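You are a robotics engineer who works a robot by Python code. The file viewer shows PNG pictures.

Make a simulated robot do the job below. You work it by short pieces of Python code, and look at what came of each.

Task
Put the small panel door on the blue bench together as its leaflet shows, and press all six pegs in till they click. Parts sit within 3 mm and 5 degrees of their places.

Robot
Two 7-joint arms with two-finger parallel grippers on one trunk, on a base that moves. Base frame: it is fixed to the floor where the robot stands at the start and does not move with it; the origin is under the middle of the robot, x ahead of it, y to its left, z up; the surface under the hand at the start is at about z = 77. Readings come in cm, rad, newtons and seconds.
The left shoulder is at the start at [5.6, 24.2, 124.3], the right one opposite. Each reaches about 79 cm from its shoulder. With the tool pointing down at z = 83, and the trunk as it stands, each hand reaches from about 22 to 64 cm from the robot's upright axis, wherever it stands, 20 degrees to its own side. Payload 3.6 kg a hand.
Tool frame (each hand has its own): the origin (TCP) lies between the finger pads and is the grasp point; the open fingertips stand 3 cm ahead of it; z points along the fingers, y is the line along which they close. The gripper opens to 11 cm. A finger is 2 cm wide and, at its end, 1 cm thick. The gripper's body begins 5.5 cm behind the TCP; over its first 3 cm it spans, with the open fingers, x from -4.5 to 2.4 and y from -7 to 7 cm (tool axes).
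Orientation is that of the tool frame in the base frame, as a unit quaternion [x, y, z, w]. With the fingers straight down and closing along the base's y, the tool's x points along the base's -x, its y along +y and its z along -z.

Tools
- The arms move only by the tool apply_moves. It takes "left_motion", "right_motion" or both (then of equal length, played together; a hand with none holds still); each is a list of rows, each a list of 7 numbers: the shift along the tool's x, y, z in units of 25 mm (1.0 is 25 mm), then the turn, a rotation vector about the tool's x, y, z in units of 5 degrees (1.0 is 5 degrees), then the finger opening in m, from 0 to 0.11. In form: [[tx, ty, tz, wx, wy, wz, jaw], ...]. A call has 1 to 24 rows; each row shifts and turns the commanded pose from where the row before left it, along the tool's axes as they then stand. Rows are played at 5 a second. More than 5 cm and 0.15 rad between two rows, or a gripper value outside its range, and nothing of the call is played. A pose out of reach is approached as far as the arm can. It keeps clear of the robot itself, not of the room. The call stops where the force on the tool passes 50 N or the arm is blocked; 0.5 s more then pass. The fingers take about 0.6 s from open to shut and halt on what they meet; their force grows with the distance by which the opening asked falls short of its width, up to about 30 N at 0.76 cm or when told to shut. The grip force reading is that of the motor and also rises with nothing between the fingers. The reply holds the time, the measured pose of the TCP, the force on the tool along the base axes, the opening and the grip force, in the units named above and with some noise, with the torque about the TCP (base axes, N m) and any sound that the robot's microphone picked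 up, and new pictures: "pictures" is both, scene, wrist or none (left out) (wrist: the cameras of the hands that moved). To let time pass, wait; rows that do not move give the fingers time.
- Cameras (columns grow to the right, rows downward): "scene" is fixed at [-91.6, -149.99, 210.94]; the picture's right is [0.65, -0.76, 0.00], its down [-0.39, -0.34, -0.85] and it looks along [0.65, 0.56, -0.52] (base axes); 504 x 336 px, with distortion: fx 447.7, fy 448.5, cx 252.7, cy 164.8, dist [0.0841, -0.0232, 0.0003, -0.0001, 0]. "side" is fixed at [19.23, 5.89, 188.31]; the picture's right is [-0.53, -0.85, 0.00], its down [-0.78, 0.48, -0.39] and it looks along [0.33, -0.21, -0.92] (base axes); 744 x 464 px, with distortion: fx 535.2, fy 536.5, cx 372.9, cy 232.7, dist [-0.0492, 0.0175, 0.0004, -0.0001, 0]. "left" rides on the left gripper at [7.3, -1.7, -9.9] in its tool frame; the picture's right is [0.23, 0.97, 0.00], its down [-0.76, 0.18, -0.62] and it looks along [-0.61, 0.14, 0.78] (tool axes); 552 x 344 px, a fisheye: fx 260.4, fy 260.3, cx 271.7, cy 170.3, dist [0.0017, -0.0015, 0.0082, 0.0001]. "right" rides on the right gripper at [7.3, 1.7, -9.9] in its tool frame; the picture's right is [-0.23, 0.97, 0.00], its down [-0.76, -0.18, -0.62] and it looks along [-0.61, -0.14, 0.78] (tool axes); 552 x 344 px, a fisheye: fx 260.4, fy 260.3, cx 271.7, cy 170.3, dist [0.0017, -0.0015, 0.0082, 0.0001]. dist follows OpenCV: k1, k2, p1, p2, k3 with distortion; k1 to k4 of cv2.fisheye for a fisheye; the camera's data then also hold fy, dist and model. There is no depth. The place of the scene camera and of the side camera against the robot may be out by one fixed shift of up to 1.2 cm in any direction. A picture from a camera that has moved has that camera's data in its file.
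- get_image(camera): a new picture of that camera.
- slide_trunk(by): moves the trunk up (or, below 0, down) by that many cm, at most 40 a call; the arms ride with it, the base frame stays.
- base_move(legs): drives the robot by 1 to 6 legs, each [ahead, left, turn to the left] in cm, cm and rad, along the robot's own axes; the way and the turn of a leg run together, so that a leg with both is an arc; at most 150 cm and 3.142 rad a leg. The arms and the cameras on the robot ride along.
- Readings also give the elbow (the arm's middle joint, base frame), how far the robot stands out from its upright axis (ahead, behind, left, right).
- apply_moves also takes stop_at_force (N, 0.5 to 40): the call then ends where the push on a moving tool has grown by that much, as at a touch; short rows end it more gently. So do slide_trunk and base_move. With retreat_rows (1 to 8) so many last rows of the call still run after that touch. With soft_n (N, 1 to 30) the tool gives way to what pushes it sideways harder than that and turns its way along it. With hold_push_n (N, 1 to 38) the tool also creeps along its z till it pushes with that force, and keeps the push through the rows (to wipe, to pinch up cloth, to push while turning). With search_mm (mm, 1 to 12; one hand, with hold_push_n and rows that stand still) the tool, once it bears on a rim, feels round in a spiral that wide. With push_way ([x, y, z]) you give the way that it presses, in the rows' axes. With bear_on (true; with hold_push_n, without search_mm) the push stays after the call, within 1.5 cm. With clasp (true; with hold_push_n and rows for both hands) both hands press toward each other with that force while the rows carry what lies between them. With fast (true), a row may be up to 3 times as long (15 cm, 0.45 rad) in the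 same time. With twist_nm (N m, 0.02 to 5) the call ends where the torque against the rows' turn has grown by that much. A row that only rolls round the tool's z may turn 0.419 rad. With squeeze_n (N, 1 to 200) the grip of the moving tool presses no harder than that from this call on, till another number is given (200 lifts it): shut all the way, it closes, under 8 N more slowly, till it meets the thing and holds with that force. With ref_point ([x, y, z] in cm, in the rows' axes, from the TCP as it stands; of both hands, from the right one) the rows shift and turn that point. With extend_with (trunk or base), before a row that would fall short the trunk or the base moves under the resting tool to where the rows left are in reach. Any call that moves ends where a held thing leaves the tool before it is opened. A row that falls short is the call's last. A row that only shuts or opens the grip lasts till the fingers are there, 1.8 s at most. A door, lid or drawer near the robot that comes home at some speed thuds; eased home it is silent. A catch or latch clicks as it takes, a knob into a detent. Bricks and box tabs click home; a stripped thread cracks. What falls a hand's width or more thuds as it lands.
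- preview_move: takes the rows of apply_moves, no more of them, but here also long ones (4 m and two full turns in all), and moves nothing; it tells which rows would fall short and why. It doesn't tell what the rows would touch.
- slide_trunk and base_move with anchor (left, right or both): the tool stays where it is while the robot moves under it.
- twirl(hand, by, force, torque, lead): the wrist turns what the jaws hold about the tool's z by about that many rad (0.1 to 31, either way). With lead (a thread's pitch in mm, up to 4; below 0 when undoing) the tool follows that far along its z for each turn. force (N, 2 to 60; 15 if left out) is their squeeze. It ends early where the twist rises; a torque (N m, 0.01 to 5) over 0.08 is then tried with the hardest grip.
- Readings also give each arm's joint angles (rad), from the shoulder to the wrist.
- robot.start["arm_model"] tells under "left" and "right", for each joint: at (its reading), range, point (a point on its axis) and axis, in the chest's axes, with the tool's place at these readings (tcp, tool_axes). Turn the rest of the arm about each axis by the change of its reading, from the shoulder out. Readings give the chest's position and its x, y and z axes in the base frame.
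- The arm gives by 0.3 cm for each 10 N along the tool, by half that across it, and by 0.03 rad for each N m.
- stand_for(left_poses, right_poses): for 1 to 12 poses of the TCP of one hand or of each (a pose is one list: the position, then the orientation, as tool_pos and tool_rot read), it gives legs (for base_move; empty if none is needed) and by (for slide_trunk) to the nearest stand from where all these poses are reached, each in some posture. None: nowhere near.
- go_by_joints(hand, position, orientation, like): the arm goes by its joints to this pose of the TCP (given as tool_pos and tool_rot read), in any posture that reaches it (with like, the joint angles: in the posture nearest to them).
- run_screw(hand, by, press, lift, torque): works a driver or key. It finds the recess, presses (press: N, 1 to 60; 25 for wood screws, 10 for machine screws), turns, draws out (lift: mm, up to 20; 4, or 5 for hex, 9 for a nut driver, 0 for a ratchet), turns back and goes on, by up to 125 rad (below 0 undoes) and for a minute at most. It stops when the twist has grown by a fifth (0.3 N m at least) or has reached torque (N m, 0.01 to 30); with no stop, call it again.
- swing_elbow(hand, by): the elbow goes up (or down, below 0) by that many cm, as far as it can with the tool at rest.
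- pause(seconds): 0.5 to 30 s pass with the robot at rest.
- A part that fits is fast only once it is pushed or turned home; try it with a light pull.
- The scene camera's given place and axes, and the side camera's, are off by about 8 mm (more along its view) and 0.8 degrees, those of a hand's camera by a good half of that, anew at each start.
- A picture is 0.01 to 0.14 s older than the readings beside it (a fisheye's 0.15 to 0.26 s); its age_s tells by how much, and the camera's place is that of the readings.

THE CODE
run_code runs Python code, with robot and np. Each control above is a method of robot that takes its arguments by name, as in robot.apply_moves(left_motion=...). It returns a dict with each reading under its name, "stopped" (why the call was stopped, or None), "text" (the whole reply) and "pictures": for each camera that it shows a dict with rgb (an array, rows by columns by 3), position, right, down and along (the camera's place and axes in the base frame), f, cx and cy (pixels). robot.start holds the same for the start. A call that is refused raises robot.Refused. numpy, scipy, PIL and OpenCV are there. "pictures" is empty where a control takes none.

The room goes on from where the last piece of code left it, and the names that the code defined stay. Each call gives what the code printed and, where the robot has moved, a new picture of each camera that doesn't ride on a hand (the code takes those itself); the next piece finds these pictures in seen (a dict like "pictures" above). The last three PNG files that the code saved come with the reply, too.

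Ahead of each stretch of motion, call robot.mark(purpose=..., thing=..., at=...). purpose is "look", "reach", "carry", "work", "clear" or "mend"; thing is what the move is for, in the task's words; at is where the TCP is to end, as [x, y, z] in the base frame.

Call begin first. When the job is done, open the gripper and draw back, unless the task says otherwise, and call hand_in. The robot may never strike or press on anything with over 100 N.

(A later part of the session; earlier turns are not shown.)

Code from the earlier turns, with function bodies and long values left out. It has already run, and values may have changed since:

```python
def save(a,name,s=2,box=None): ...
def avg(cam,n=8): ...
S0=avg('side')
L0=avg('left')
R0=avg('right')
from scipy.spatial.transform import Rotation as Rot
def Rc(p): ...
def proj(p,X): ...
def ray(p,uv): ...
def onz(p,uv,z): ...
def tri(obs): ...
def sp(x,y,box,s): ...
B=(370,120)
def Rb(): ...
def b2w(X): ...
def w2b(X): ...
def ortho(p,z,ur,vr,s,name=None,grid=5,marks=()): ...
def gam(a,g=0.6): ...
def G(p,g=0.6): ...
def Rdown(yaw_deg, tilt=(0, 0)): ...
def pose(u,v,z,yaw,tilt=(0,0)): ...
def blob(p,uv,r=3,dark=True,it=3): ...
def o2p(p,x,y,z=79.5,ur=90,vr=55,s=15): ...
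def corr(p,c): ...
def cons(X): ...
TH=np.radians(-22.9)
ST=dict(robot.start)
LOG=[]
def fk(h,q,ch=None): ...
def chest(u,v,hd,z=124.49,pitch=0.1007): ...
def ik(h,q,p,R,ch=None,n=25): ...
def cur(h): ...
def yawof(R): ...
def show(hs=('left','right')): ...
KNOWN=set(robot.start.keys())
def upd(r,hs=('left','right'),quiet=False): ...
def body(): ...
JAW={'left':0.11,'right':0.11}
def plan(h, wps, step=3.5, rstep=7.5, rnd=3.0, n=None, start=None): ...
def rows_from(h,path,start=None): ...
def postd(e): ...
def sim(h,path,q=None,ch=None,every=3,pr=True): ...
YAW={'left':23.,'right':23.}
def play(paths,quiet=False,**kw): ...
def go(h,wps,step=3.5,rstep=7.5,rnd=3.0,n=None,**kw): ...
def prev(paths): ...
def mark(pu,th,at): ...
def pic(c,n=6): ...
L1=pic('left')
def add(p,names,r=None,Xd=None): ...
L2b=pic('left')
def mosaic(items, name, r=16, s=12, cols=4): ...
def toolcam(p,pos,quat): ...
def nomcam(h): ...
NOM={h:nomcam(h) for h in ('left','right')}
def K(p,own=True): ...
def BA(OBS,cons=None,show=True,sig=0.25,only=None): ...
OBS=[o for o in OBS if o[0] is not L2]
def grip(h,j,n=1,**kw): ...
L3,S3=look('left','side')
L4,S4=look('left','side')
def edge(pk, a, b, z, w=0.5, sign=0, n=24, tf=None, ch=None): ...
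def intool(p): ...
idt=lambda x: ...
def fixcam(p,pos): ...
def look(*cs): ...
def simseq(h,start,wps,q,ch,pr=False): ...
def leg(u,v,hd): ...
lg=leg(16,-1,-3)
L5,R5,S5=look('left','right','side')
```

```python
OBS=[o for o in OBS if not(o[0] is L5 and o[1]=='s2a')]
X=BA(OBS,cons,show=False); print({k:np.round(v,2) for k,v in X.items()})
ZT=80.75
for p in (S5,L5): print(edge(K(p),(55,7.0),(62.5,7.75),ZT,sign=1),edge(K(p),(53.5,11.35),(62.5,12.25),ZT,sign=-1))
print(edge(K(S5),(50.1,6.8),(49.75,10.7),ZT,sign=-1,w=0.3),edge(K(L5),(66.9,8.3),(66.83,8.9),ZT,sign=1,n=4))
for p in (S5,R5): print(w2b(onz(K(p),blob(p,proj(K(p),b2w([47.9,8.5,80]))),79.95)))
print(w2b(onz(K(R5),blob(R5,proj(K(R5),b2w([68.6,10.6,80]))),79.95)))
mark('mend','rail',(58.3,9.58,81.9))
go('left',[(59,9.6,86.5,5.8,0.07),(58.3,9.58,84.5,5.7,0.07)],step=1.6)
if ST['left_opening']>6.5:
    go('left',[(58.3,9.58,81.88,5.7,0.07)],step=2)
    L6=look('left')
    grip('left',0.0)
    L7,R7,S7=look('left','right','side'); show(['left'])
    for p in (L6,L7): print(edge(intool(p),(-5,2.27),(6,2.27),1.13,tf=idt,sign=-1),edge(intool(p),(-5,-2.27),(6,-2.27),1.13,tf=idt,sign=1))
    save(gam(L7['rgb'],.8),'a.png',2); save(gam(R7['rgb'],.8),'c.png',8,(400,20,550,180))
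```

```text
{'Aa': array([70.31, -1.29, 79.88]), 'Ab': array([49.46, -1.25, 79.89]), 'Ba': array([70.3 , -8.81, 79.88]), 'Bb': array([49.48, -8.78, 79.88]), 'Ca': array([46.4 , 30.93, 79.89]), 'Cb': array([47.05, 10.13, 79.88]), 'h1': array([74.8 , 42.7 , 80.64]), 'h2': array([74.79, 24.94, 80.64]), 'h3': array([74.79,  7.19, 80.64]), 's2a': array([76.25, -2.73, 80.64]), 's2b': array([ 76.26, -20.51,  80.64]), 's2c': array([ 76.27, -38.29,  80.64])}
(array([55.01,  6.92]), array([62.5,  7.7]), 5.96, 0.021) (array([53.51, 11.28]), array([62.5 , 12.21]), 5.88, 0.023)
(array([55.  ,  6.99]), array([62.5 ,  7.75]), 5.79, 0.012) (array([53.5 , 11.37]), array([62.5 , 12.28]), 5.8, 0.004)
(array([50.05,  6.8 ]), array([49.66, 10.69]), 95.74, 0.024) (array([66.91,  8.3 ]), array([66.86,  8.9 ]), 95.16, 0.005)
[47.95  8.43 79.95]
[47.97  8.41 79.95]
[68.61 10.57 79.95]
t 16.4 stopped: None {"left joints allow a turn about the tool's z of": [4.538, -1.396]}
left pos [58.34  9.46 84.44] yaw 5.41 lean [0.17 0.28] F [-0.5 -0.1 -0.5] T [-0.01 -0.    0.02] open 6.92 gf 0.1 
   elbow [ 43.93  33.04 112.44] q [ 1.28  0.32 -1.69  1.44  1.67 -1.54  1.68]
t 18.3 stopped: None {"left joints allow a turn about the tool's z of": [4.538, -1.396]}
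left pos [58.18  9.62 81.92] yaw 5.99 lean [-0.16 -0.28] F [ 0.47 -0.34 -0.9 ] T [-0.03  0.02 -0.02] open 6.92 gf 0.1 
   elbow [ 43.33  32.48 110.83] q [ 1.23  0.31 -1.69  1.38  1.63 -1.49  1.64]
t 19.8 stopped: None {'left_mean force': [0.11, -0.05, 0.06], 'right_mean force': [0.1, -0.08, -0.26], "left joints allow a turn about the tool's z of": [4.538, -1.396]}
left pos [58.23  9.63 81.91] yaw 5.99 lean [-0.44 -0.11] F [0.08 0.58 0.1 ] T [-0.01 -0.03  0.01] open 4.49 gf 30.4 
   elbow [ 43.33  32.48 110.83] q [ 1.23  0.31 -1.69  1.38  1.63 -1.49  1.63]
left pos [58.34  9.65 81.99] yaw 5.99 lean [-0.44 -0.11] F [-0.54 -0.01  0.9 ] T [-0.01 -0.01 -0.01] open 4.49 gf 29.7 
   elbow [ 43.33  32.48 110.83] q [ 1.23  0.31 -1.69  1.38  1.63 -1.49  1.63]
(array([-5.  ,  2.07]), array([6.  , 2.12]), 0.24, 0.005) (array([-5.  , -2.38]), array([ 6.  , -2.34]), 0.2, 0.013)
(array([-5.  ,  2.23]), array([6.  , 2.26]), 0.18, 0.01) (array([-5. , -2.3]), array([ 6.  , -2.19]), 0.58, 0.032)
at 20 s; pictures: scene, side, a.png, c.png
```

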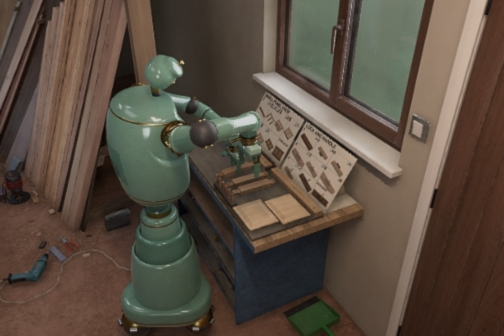

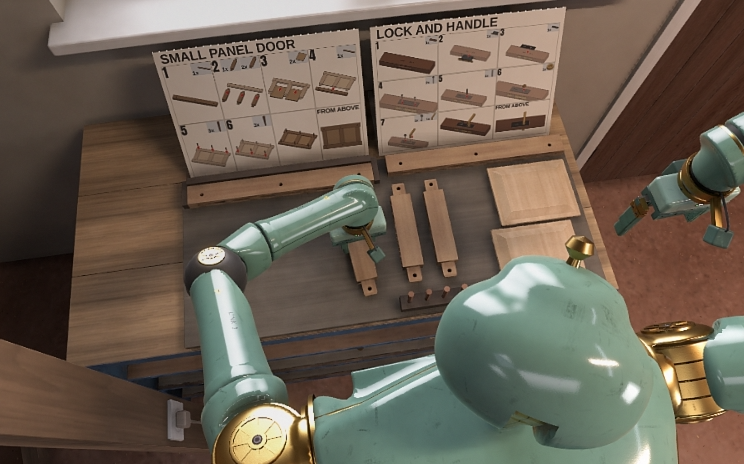

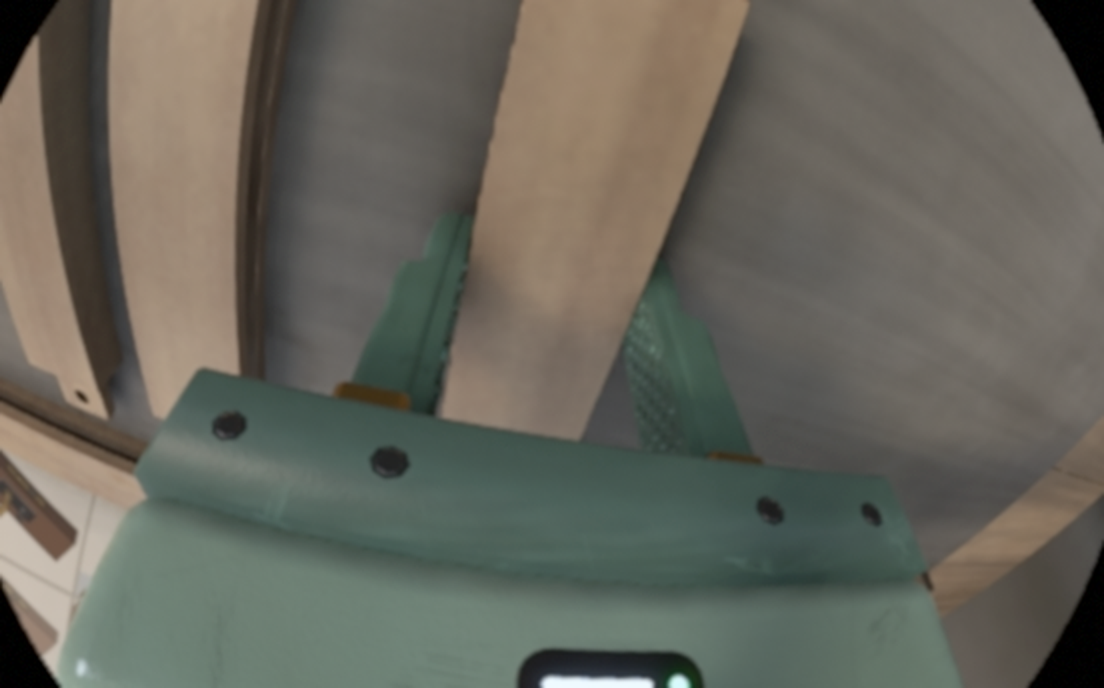

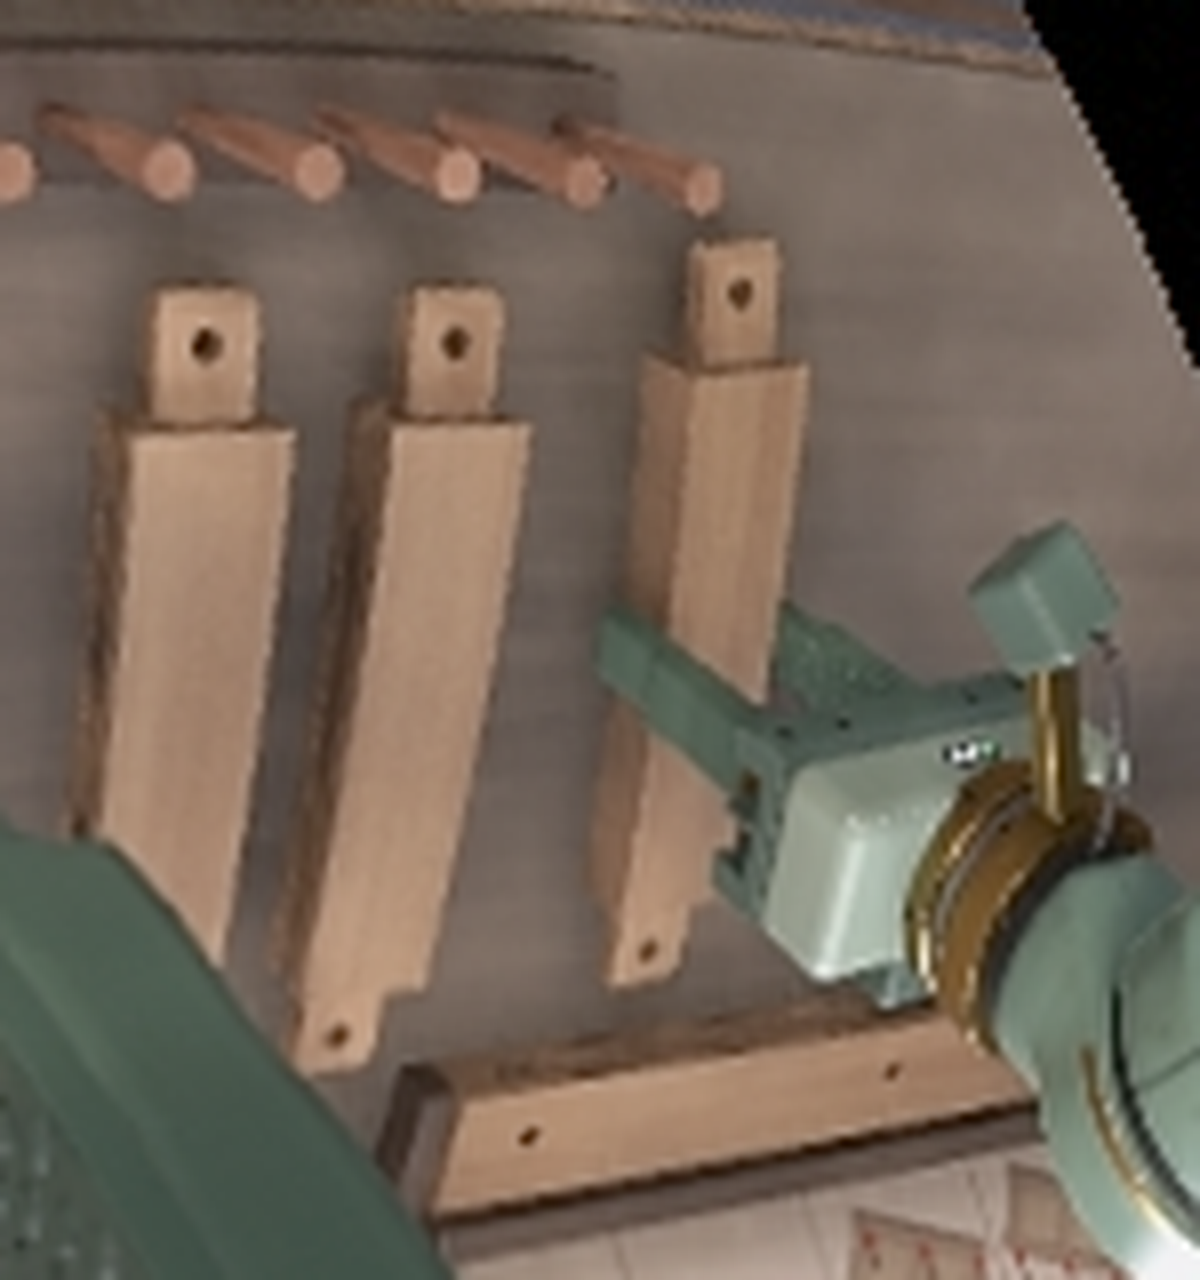

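```python
CMD={'left':(b2w([58.26,9.68,81.94]),Rdown(5.99,(-0.25,0.2))),'right':cur('right')}
print(np.degrees(w2b(CMD['left'][1].apply([0,0,1]))))
def state(h,pr=None):
    p,R=pr or CMD[h]; z=w2b(R.apply([0,0,1])); tl=np.cross([0,0,-1],z); s=np.linalg.norm(tl); tl=tl/max(s,1e-9)*np.arcsin(s)
    y0=yawof(Rot.from_rotvec(-b2w(tl))*R); y0+=360*np.round((YAW[h]-y0)/360)
    return list(w2b(p))+[y0,JAW[h]]+list(np.degrees(tl[:2]))
def play(paths,quiet=False,**kw):
    N=len(next(iter(paths.values()))); k=int(np.ceil(N/24)); m=int(np.ceil(N/k))
    for i in range(0,N,m):
        r=robot.apply_moves(**{h+'_motion':rows_from(h,p[i:i+m],CMD[h]) for h,p in paths.items()},**kw)
        upd(r,tuple(paths),quiet or i+m<N)
        for h,p in paths.items():
            w=p[min(i+m,N)-1]; JAW[h]=float(w[4]); YAW[h]=w[3]
            CMD[h]=cur(h) if (r['stopped'] or 'hold_push_n' in kw or 'soft_n' in kw) else (b2w(w[:3]),Rdown(w[3],w[5:7]))
        if r['stopped']: break
    return r
def pl(h,wps,step=3.5,rstep=7.5,rnd=3.0,n=None): return plan(h,wps,step,rstep,rnd,n,start=state(h))
def go(h,wps,step=3.5,rstep=7.5,rnd=3.0,n=None,**kw): return play({h:pl(h,wps,step,rstep,rnd,n)},**kw)
KNOWN|={"left joints allow a turn about the tool's z of","right joints allow a turn about the tool's z of"}
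def hole(p,u,v,z,r=None):
    Pw=b2w([u,v,z]); rr=r or max(2.8,0.45*p['f']/np.linalg.norm(Pw-p['position'])+0.8)
    return w2b(onz(K(p),blob(p,proj(K(p),Pw),rr),z))
mark('carry','rail',(60.6,7.2,81.96))
go('left',[(60.6,7.2,81.96,0.3,0,-0.25,0.2)],step=1.5)
L8,R8,S8=look('left','right','side'); show(['left'])
print('R',hole(R8,71,7.2,79.88),hole(R8,50.2,7.2,79.88),hole(R8,74.8,7.2,80.64),hole(R8,70.3,-1.3,79.88),'S',hole(S8,50.2,7.2,79.88))
print(edge(K(L8),(54.5,4.95),(65.5,4.95),ZT,sign=1),edge(K(L8),(54,9.45),(65.5,9.45),ZT,sign=-1))
save(gam(R8['rgb'],.8),'c.png',8,(400,20,550,180))
```

```text
[ -0.2   -0.25 -57.29]
t 21.7 stopped: None {}
left pos [60.6   7.16 81.98] yaw 0.17 lean [-0.29 -0.29] F [-0.08  0.18  2.  ] T [ 0.05  0.21 -0.03] open 4.49 gf 29.6 
   elbow [ 44.21  29.17 110.45] q [ 1.23  0.19 -1.66  1.2   1.66 -1.49  1.46]
left pos [60.61  7.15 81.99] yaw 0.17 lean [-0.29 -0.29] F [0.03 0.45 1.  ] T [ 0.04  0.17 -0.07] open 4.49 gf 30.1 
   elbow [ 44.21  29.17 110.45] q [ 1.23  0.19 -1.66  1.2   1.66 -1.49  1.46]
R [71.09  7.33 79.88] [50.23  7.23 79.88] [74.72  7.22 80.64] [70.26 -1.21 79.88] S [50.27  7.17 79.88]
(array([54.5 ,  4.92]), array([65.5,  4.9]), -0.1, 0.023) (array([54.  ,  9.42]), array([65.5 ,  9.42]), -0.03, 0.009)
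at 22 s; pictures: scene, side, c.png
```

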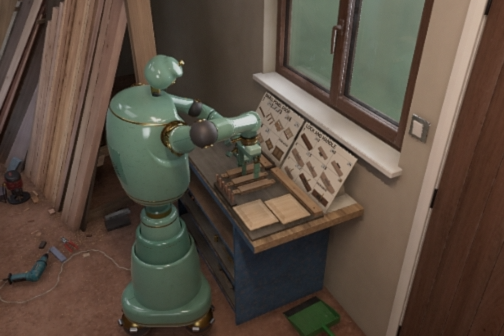

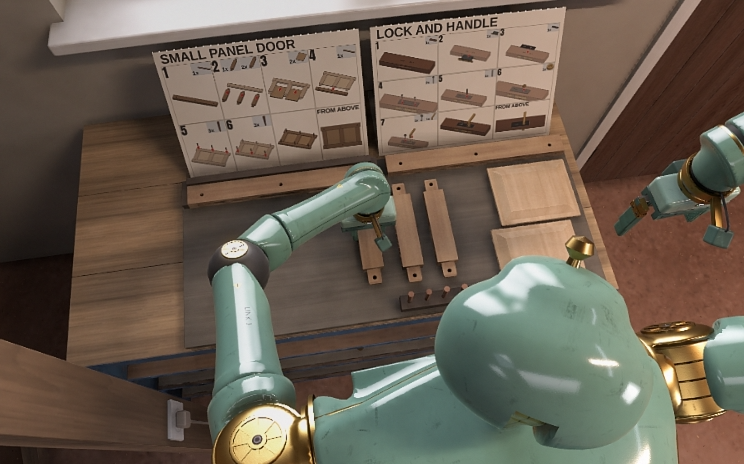

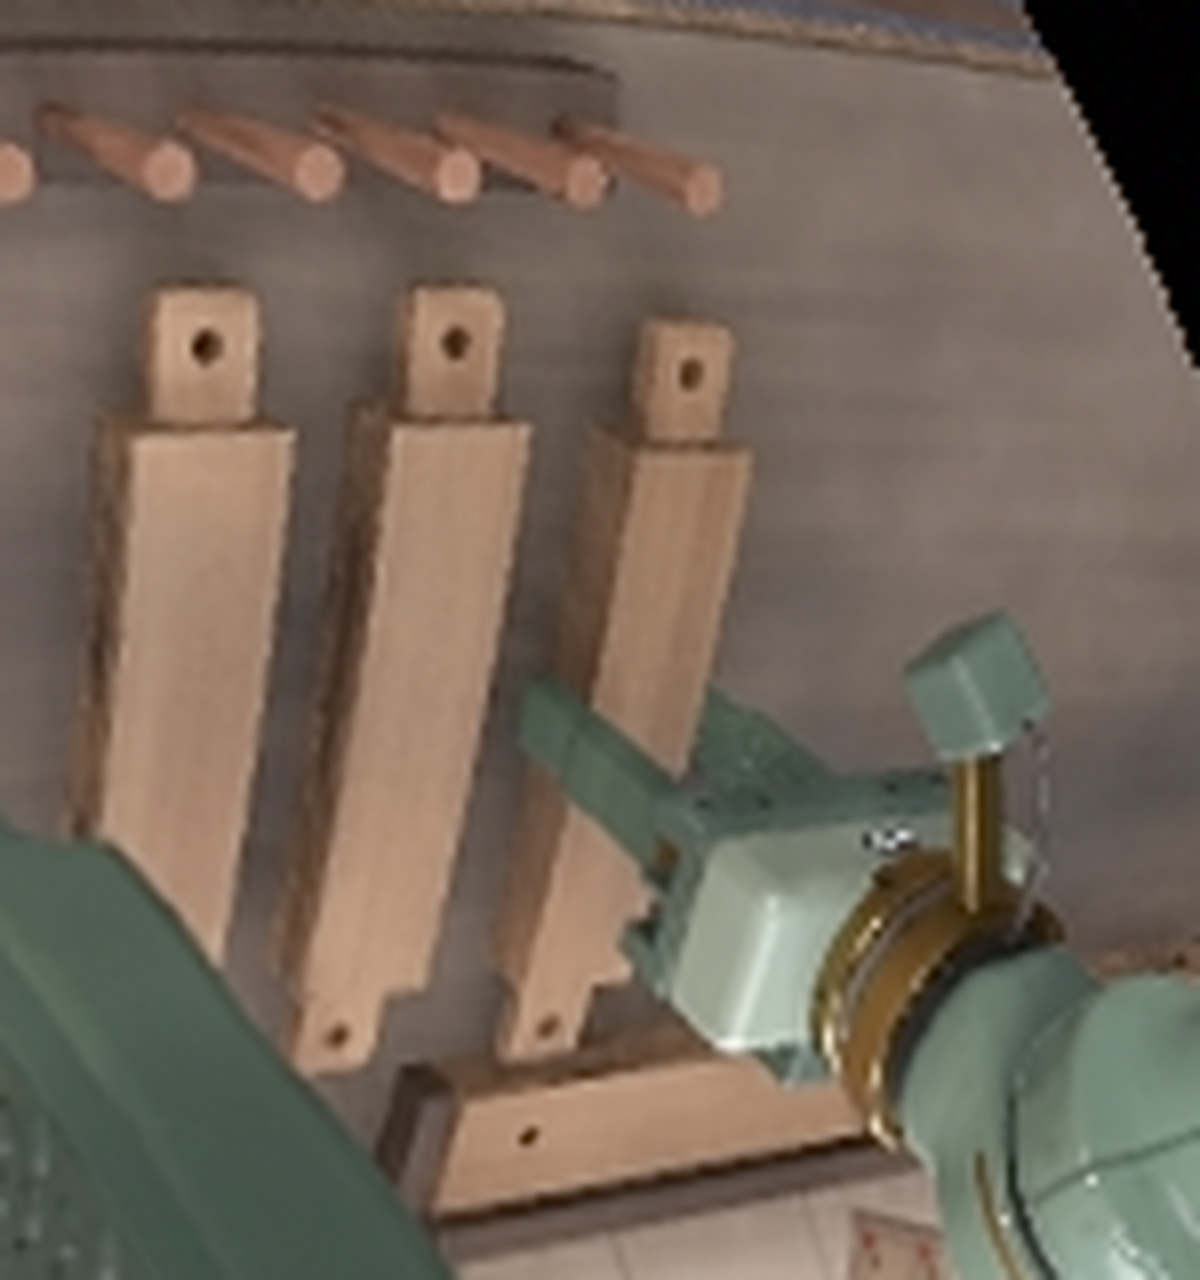

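```python
mark('work','rail',(64.3,7.2,81.96))
r=go('left',[(64.9,7.2,81.96,0.3,0,-0.25,0.2)],step=0.45,stop_at_force=18); print(r['text'])
L9,R9,S9=look('left','right','side'); show(['left'])
print('R',hole(R9,53.9,7.2,79.88),hole(R9,74.8,7.2,80.64),'S',hole(S9,53.9,7.2,79.88),hole(S9,74.8,42.7,80.64),hole(S9,74.8,24.9,80.64))
save(gam(R9['rgb'],.8),'c.png',8,(400,40,550,180))
```

```text
t 24.9 stopped: None {}
left pos [64.45  7.28 81.88] yaw 0.30 lean [-0.54 -0.23] F [-15.07   3.3    4.2 ] T [0.11 0.13 0.03] open 4.49 gf 30.2 
   elbow [ 44.33  25.72 111.06] q [ 1.23  0.08 -1.61  0.93  1.69 -1.49  1.28]
time: 24.9
left_tool_pos: [62.2, -18.37, 81.88]
left_tool_rot: [0.196, 0.981, -0.001, -0.005]
left_contact_force: [-12.6, 8.9, 4.2]
left_ft_torque: [0.15, 0.08, 0.03]
left_opening: 4.49
left_grasp_force: 30.2
left_joint angles: [1.227, 0.084, -1.609, 0.927, 1.693, -1.492, 1.279]
left_elbow: [50.84, 6.44, 111.06]
right_tool_pos: [25.05, -50.17, 113.73]
right_tool_rot: [0.17, 0.985, 0.0, 0.0]
right_contact_force: [-0.5, -0.3, 0.0]
right_ft_torque: [-0.03, 0.0, -0.01]
right_opening: 10.99
right_grasp_force: 0.0
right_joint angles: [0.396, 2.131, -0.251, 2.375, -1.557, 1.491, -2.997]
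right_elbow: [-2.62, -53.94, 140.36]
left joints allow a turn about the tool's z of: [4.189, -1.745]
trunk travel left (down, up): [-35.9, 40.4]
robot x, y, heading: [10.95, -5.04, -0.34]
stands out: [58.1, 31.1, 30.6, 58.8]
chest position: [14.53, -5.93, 124.51]
chest axes: [[0.9375, -0.3336, -0.099], [0.3352, 0.9421, -0.0001], [0.0933, -0.033, 0.9951]]
left pos [64.45  7.27 81.88] yaw 0.30 lean [-0.54 -0.23] F [-14.94   3.24   3.2 ] T [0.07 0.17 0.03] open 4.49 gf 30.0 
   elbow [ 44.33  25.72 111.06] q [ 1.23  0.08 -1.61  0.93  1.7  -1.49  1.28]
R [54.01  7.14 79.88] [74.8   7.16 80.64] S [54.05  7.18 79.88] [74.79 42.74 80.64] [74.78 24.98 80.64]
at 25 s; pictures: scene, side, c.png
```

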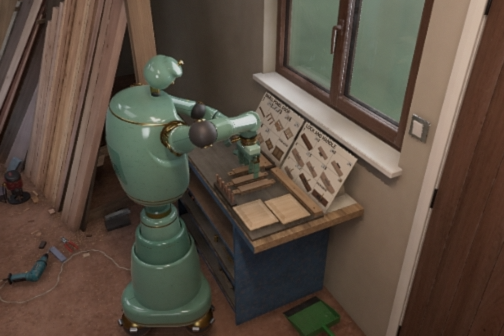

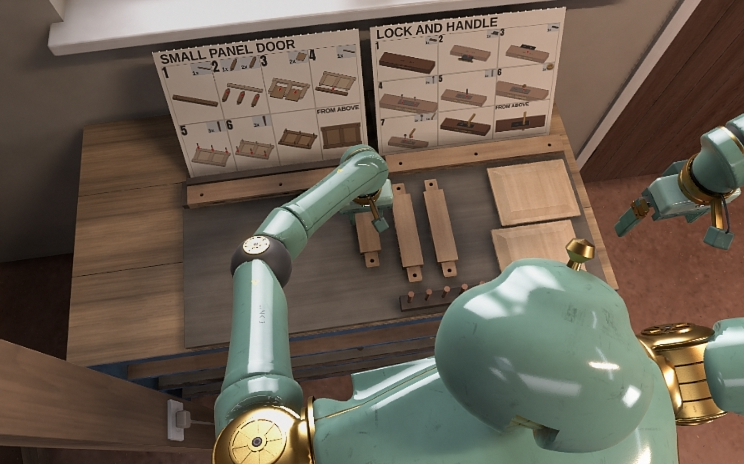

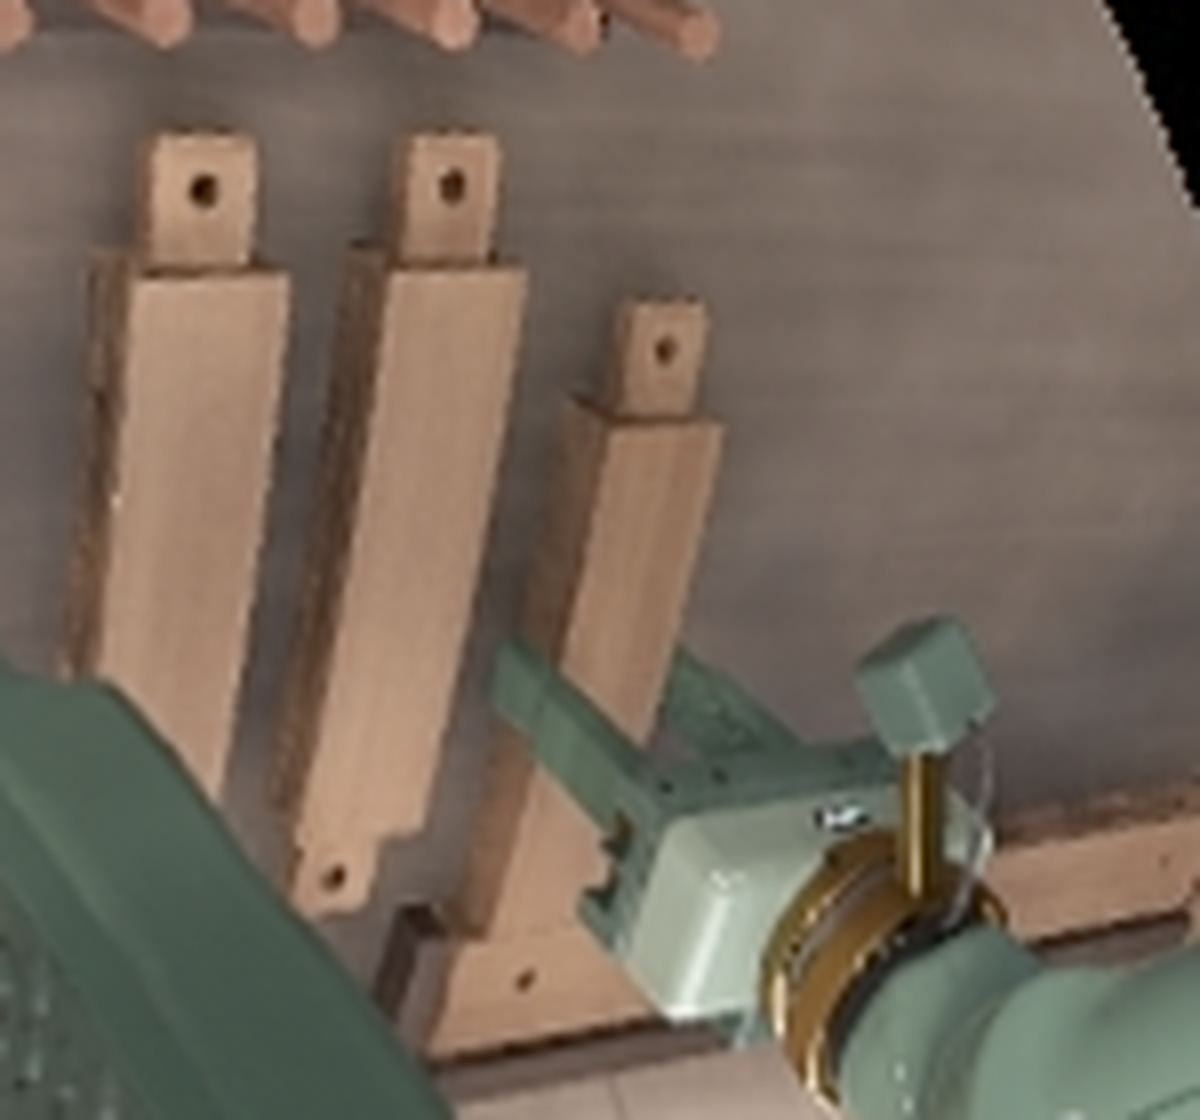

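```python
for z in (3,10): print(onz(K(L1),[967/2.5,36/2.5],z),onz(K(L2b),[962/2.5,198/2.5],z),onz(K(L2b),[[1050/2.5,213/2.5],[928/2.5,130/2.5],[935/2.5,60/2.5]],z),onz(K(S0),proj(S0,b2w([[23,-19,0],[25.5,-9,0],[22,2,0]])),z))
so=[(135,1074),(243,1076),(351,1075),(459,1075),(567,1074),(674,1074)]
r5=[(863,188),(745,181),(618,177),(481,174),(329,172),(170,174)]
PEG=[]
for a,b in zip(so,r5):
    ua=proj(S0,b2w([0,0,0])) 
sp6=[(247,1045),(354,1030),(460,1014),(567,999),(673,984),(779,969)]
r0=[(879,416),(756,378),(626,345),(486,307),(332,272),(172,239)]
for a,b,c in zip(sp6,r5,r0):
    Xp,e=tri([(K(S0),sp(*a,B,6)),(K(R5),sp(*b,(380,20),8)),(K(R0),sp(*c,(290,40),7))]); PEG.append(w2b(Xp)); print(w2b(Xp),e)
for z in (124.5,118,112):
    q,res=simseq('left',[64.4,7.2,82,0],[(59.9,-1.3,82,0),(60.6,25,82,0),(59.9,-8.8,82,0),(60.6,42.7,82,0),(64.4,42.7,82,0)],np.array(ST['left_joint angles']),chest(12.05,-0.38,3.4,z)); print(z,res.T)
```

```text
[10.85 27.32  3.  ] [ 9.87 28.29  3.  ] [[-6.95 31.27  3.  ]
 [15.96 16.92  3.  ]
 [14.77  6.02  3.  ]] [[ 13.23 -26.13   3.  ]
 [ 19.25 -18.01   3.  ]
 [ 20.22  -6.74   3.  ]]
[13.14 25.21 10.  ] [12.83 25.71 10.  ] [[-2.75 28.48 10.  ]
 [18.48 15.18 10.  ]
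 [17.37  5.08 10.  ]] [[ 13.46 -24.9   10.  ]
 [ 19.25 -17.09  10.  ]
 [ 20.18  -6.24  10.  ]]
[43.84  0.94 85.9 ] [array([-0., -0.]), array([0., 0.]), array([ 0. , -0.1])]
[43.86 -2.66 85.81] [array([ 0. , -0.1]), array([-0.2, -0.1]), array([0.2, 0.1])]
[43.91 -6.23 85.8 ] [array([-0. , -0.2]), array([-0.1, -0.1]), array([ 0.1, -0.1])]
[43.89 -9.83 85.83] [array([-0. , -0.2]), array([-0.1, -0.3]), array([0.1, 0.1])]
[ 43.91 -13.45  85.77] [array([-0. , -0.3]), array([-0.2, -0.2]), array([ 0.2, -0.1])]
[ 43.88 -17.06  85.86] [array([-0. , -0.4]), array([-0.2, -0.3]), array([ 0.3, -0.2])]
124.5 [[ 0.01  0.01  0.01  0.01  0.  ]
 [32.52 15.9  16.38  9.68 10.04]
 [ 0.98  1.37  0.52  1.15  0.88]]
118 [[ 0.01  0.01  0.01  0.    0.01]
 [30.6  14.1  14.61  7.71  8.01]
 [ 1.17  1.52  0.83  1.32  1.09]]
112 [[ 0.01  0.01  0.01  0.    0.01]
 [29.68 13.09 13.61  6.62  6.89]
 [ 1.27  1.61  0.97  1.42  1.2 ]]
at 25 s; pictures: none, as the robot has not moved
```

```python
def step1(h,w,**kw): return play({h:np.array([list(w)+[0]*(7-len(w))],float)},**kw)
mark('clear','rail',(64.4,7.2,85.5))
play({'left':np.array([[64.5,7.2,81.96,0.3,0,-0.25,0.2],[64.5,7.2,81.96,0.3,0.062,-0.25,0.2]])})
mark('reach','middle rail',(59.89,-1.25,81.87))
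go('left',[(64.3,7.2,86,0.2,0.062),(59.89,-1.25,86.2,0.1,0.062),(59.89,-1.25,81.87,0.1,0.062)],step=2.2,rnd=1.8)
L10=look('left')
if abs(ST['left_contact_force'][2])<4:
    grip('left',0.0)
    L11,R11,S11=look('left','right','side'); show(['left'])
    for p in (L10,L11): print(edge(intool(p),(-5,2.27),(6,2.27),1.13,tf=idt,sign=-1),edge(intool(p),(-5,-2.27),(6,-2.27),1.13,tf=idt,sign=1))
    save(gam(L11['rgb'],.8),'a.png',2)
```

```text
t 26.2 stopped: None {}
left pos [64.58  7.26 81.84] yaw 0.05 lean [-0.16 -0.38] F [-0.33  0.51 -0.2 ] T [ 0.01 -0.02  0.01] open 6.16 gf 0.1 
   elbow [ 44.69  25.86 111.05] q [ 1.23  0.09 -1.61  0.94  1.68 -1.49  1.28]
t 28.8 stopped: None {}
left pos [59.89 -1.17 81.84] yaw 0.06 lean [-0.02  0.11] F [ 0.2 -1.   0.5] T [-0.04  0.02  0.02] open 6.16 gf 0.0 
   elbow [ 44.36  20.91 110.84] q [ 1.22 -0.06 -1.68  0.99  1.66 -1.5   1.51]
t 30.4 stopped: None {'left_mean force': [0.03, 0.11, -0.28], 'right_mean force': [0.26, -0.2, -0.16]}
left pos [59.91 -1.18 81.83] yaw 0.06 lean [0.07 0.25] F [ 0.09 -0.72 -0.2 ] T [0.   0.02 0.  ] open 4.46 gf 29.7 
   elbow [ 44.31  21.13 110.35] q [ 1.22 -0.06 -1.68  0.99  1.66 -1.51  1.51]
left pos [59.9  -1.18 81.83] yaw 0.06 lean [-0.02  0.11] F [-0.36 -0.69  0.  ] T [ 0.03  0.03 -0.01] open 4.46 gf 30.0 
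   elbow [ 44.31  21.13 110.35] q [ 1.22 -0.06 -1.68  0.99  1.66 -1.51  1.51]
(array([-5.  ,  2.25]), array([6.  , 2.33]), 0.4, 0.007) (array([-5.  , -2.22]), array([ 6.  , -2.18]), 0.21, 0.012)
(array([-5.  ,  2.25]), array([6.  , 2.32]), 0.36, 0.009) (array([-5.  , -2.27]), array([ 6. , -2.2]), 0.37, 0.026)
at 31 s; pictures: scene, side, a.png
```

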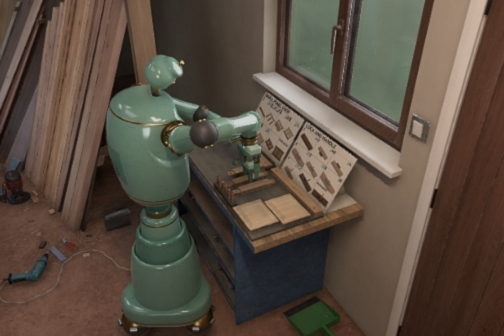

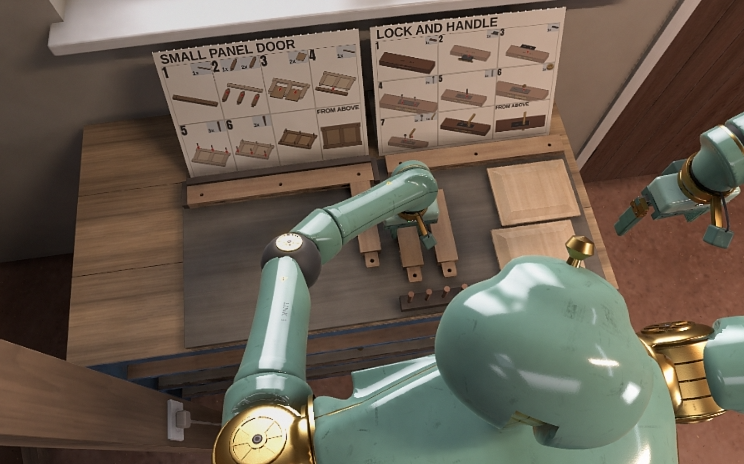

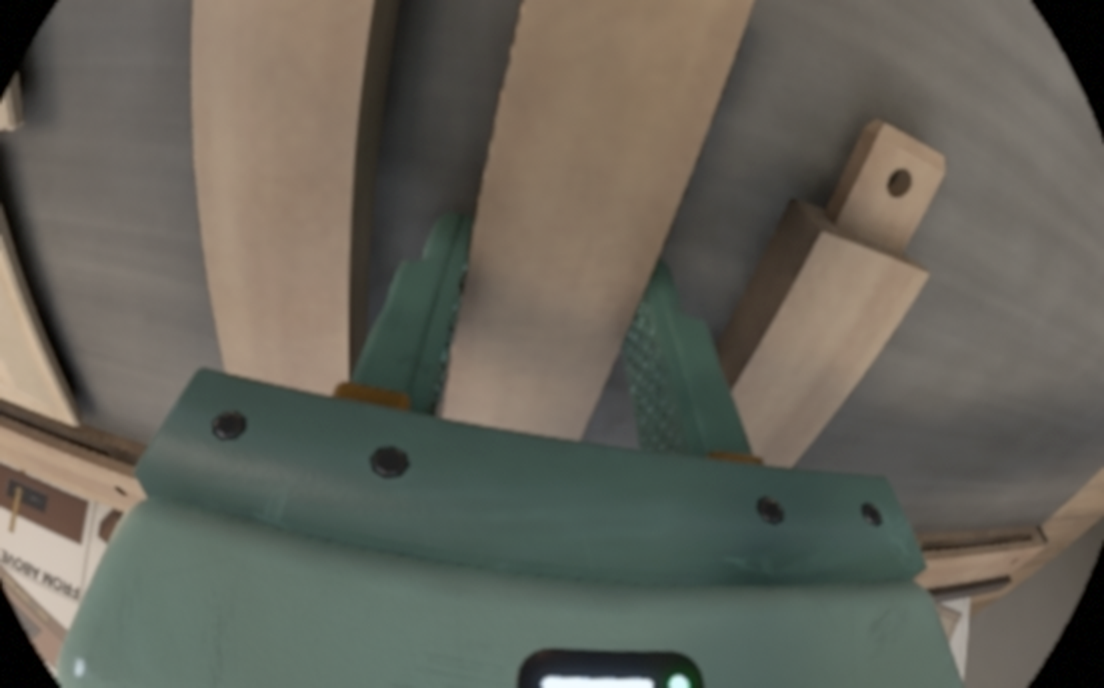

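```python
def inhand(p,z=1.13):
    a=edge(intool(p),(-5,2.27),(6,2.27),z,tf=idt,sign=-1); b=edge(intool(p),(-5,-2.27),(6,-2.27),z,tf=idt,sign=1)
    w0=a[0][1]-b[0][1]; w1=a[1][1]-b[1][1]
    print('width front %.3f rear %.3f  -> sunk front %.2f rear %.2f ; mid y front %.2f rear %.2f'%(w0,w1,11*(4.52/w0-1),11*(4.52/w1-1),(a[0][1]+b[0][1])/2,(a[1][1]+b[1][1])/2))
mark('carry','middle rail',(60.5,24.95,81.9))
go('left',[(59.9,-1.25,85.7,0.1,0),(60.3,24.95,85.7,0.25,0),(60.4,24.95,82.5,0.25,0)],step=3.3,rnd=1.8)
L12,R12,S12=look('left','right','side'); show(['left']); inhand(L11); inhand(L12)
save(gam(L12['rgb'],.8),'a.png',2); save(gam(R12['rgb'],.8),'c.png',8,(420,30,552,180))
```

```text
t 34.0 stopped: None {}
left pos [60.44 24.97 82.47] yaw 0.06 lean [-0.02  0.11] F [ 0.2  0.3 -1.9] T [-0.02 -0.01 -0.01] open 4.46 gf 30.1 
   elbow [ 39.54  41.82 112.62] q [ 1.22  0.64 -1.62  1.41  1.66 -1.44  1.2 ]
left pos [60.47 24.98 82.45] yaw 0.06 lean [-0.02  0.11] F [-0.17  0.15 -1.7 ] T [-0.01 -0.01 -0.01] open 4.46 gf 30.7 
   elbow [ 39.54  41.82 112.62] q [ 1.22  0.64 -1.62  1.41  1.66 -1.44  1.2 ]
width front 4.516 rear 4.514  -> sunk front 0.01 rear 0.01 ; mid y front -0.01 rear 0.06
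width front 4.532 rear 4.518  -> sunk front -0.03 rear 0.01 ; mid y front -0.02 rear 0.06
at 34 s; pictures: scene, side, a.png, c.png
```

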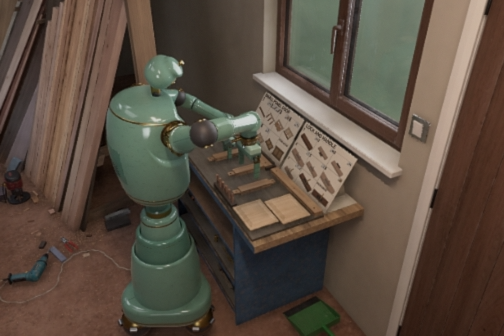

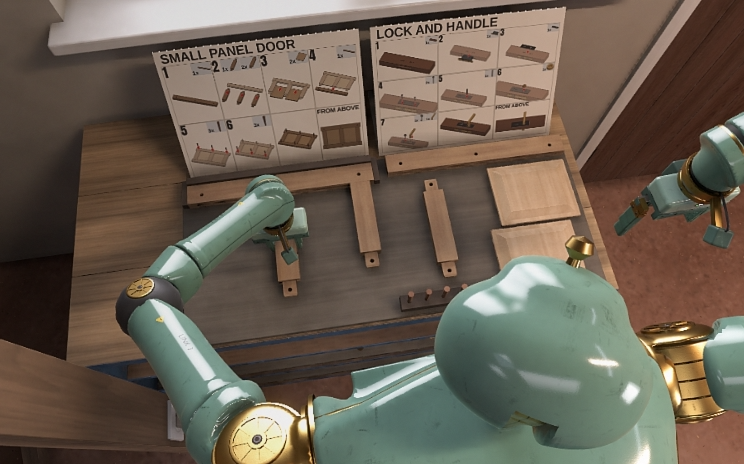

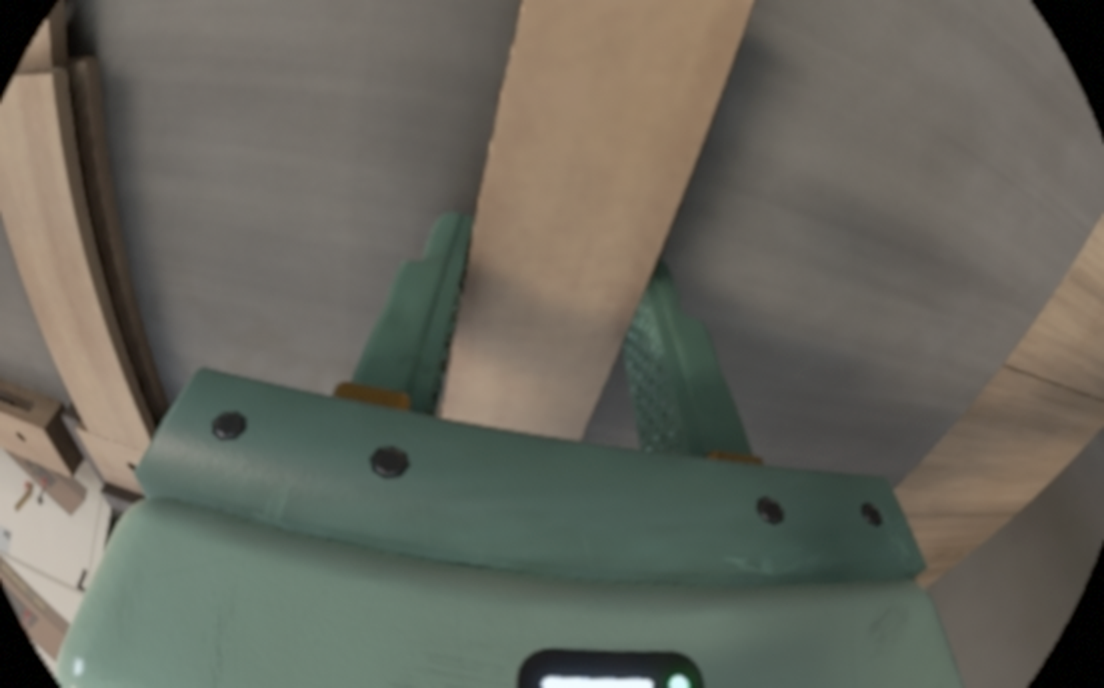

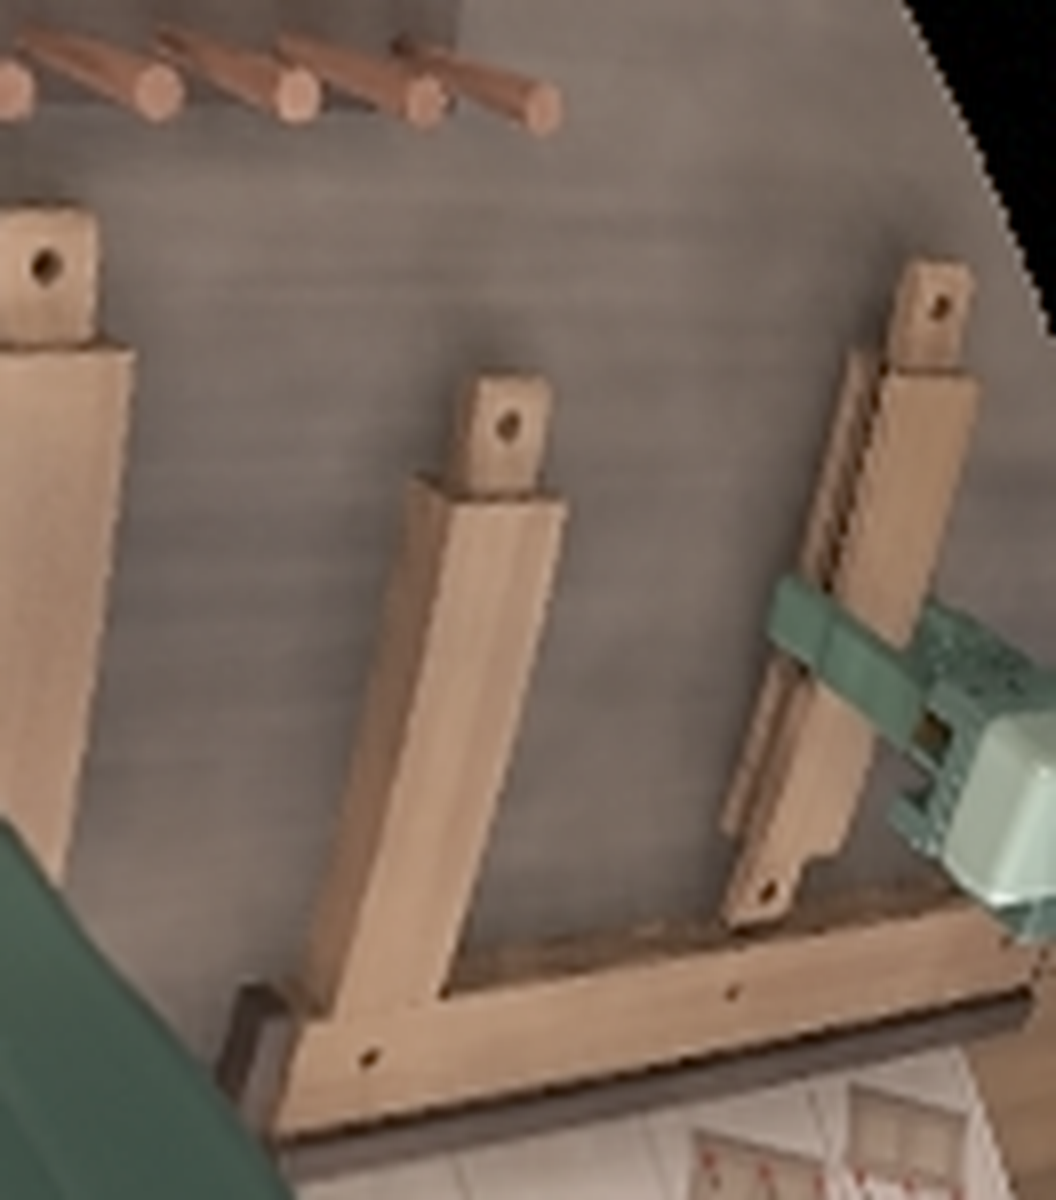

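```python
def railline(p,v,z,u0):
    a=edge(K(p),(u0-5.5,v-2.25),(u0+4.8,v-2.25),z,sign=1); b=edge(K(p),(u0-5.5,v+2.25),(u0+4.8,v+2.25),z,sign=-1)
    vm=(a[0][1]+a[1][1]+b[0][1]+b[1][1])/4; an=(a[2]+b[2])/2; print('rail v %.2f ang %.2f'%(vm,an)); return vm,an
vm,an=railline(L12,24.95,ZT+.62,60.4); print(hole(S12,50,24.95,80.5))
v=24.95+(24.96-vm); y=0.25-an
go('left',[(60.6,v,81.9,y,0)],step=1,quiet=True)
mark('work','middle rail',(64.4,24.96,81.9))
r=go('left',[(64.85,v,81.9,y,0)],step=0.45,stop_at_force=18)
L13,R13,S13=look('left','right','side'); railline(L13,24.95,ZT,64.4)
print('R',hole(R13,54,25,79.88),'S',hole(S13,54,25,79.88),hole(S13,54,7.2,79.88))
save(gam(R13['rgb'],.8),'c.png',8,(420,30,552,180))
```

```text
rail v 24.99 ang -0.34
[49.99 25.03 80.5 ]
t 38.0 stopped: None {}
left pos [64.49 25.02 81.93] yaw 0.17 lean [-0.36  0.04] F [-10.84  -1.32   0.  ] T [-0.04  0.   -0.16] open 4.46 gf 30.0 
   elbow [ 41.6   38.49 111.68] q [ 1.22  0.51 -1.58  1.14  1.71 -1.44  1.04]
rail v 25.03 ang -0.33
R [54.01 25.45 79.88] S [54.03 24.97 79.88] [54.04  7.18 79.88]
at 39 s; pictures: scene, side, c.png
```

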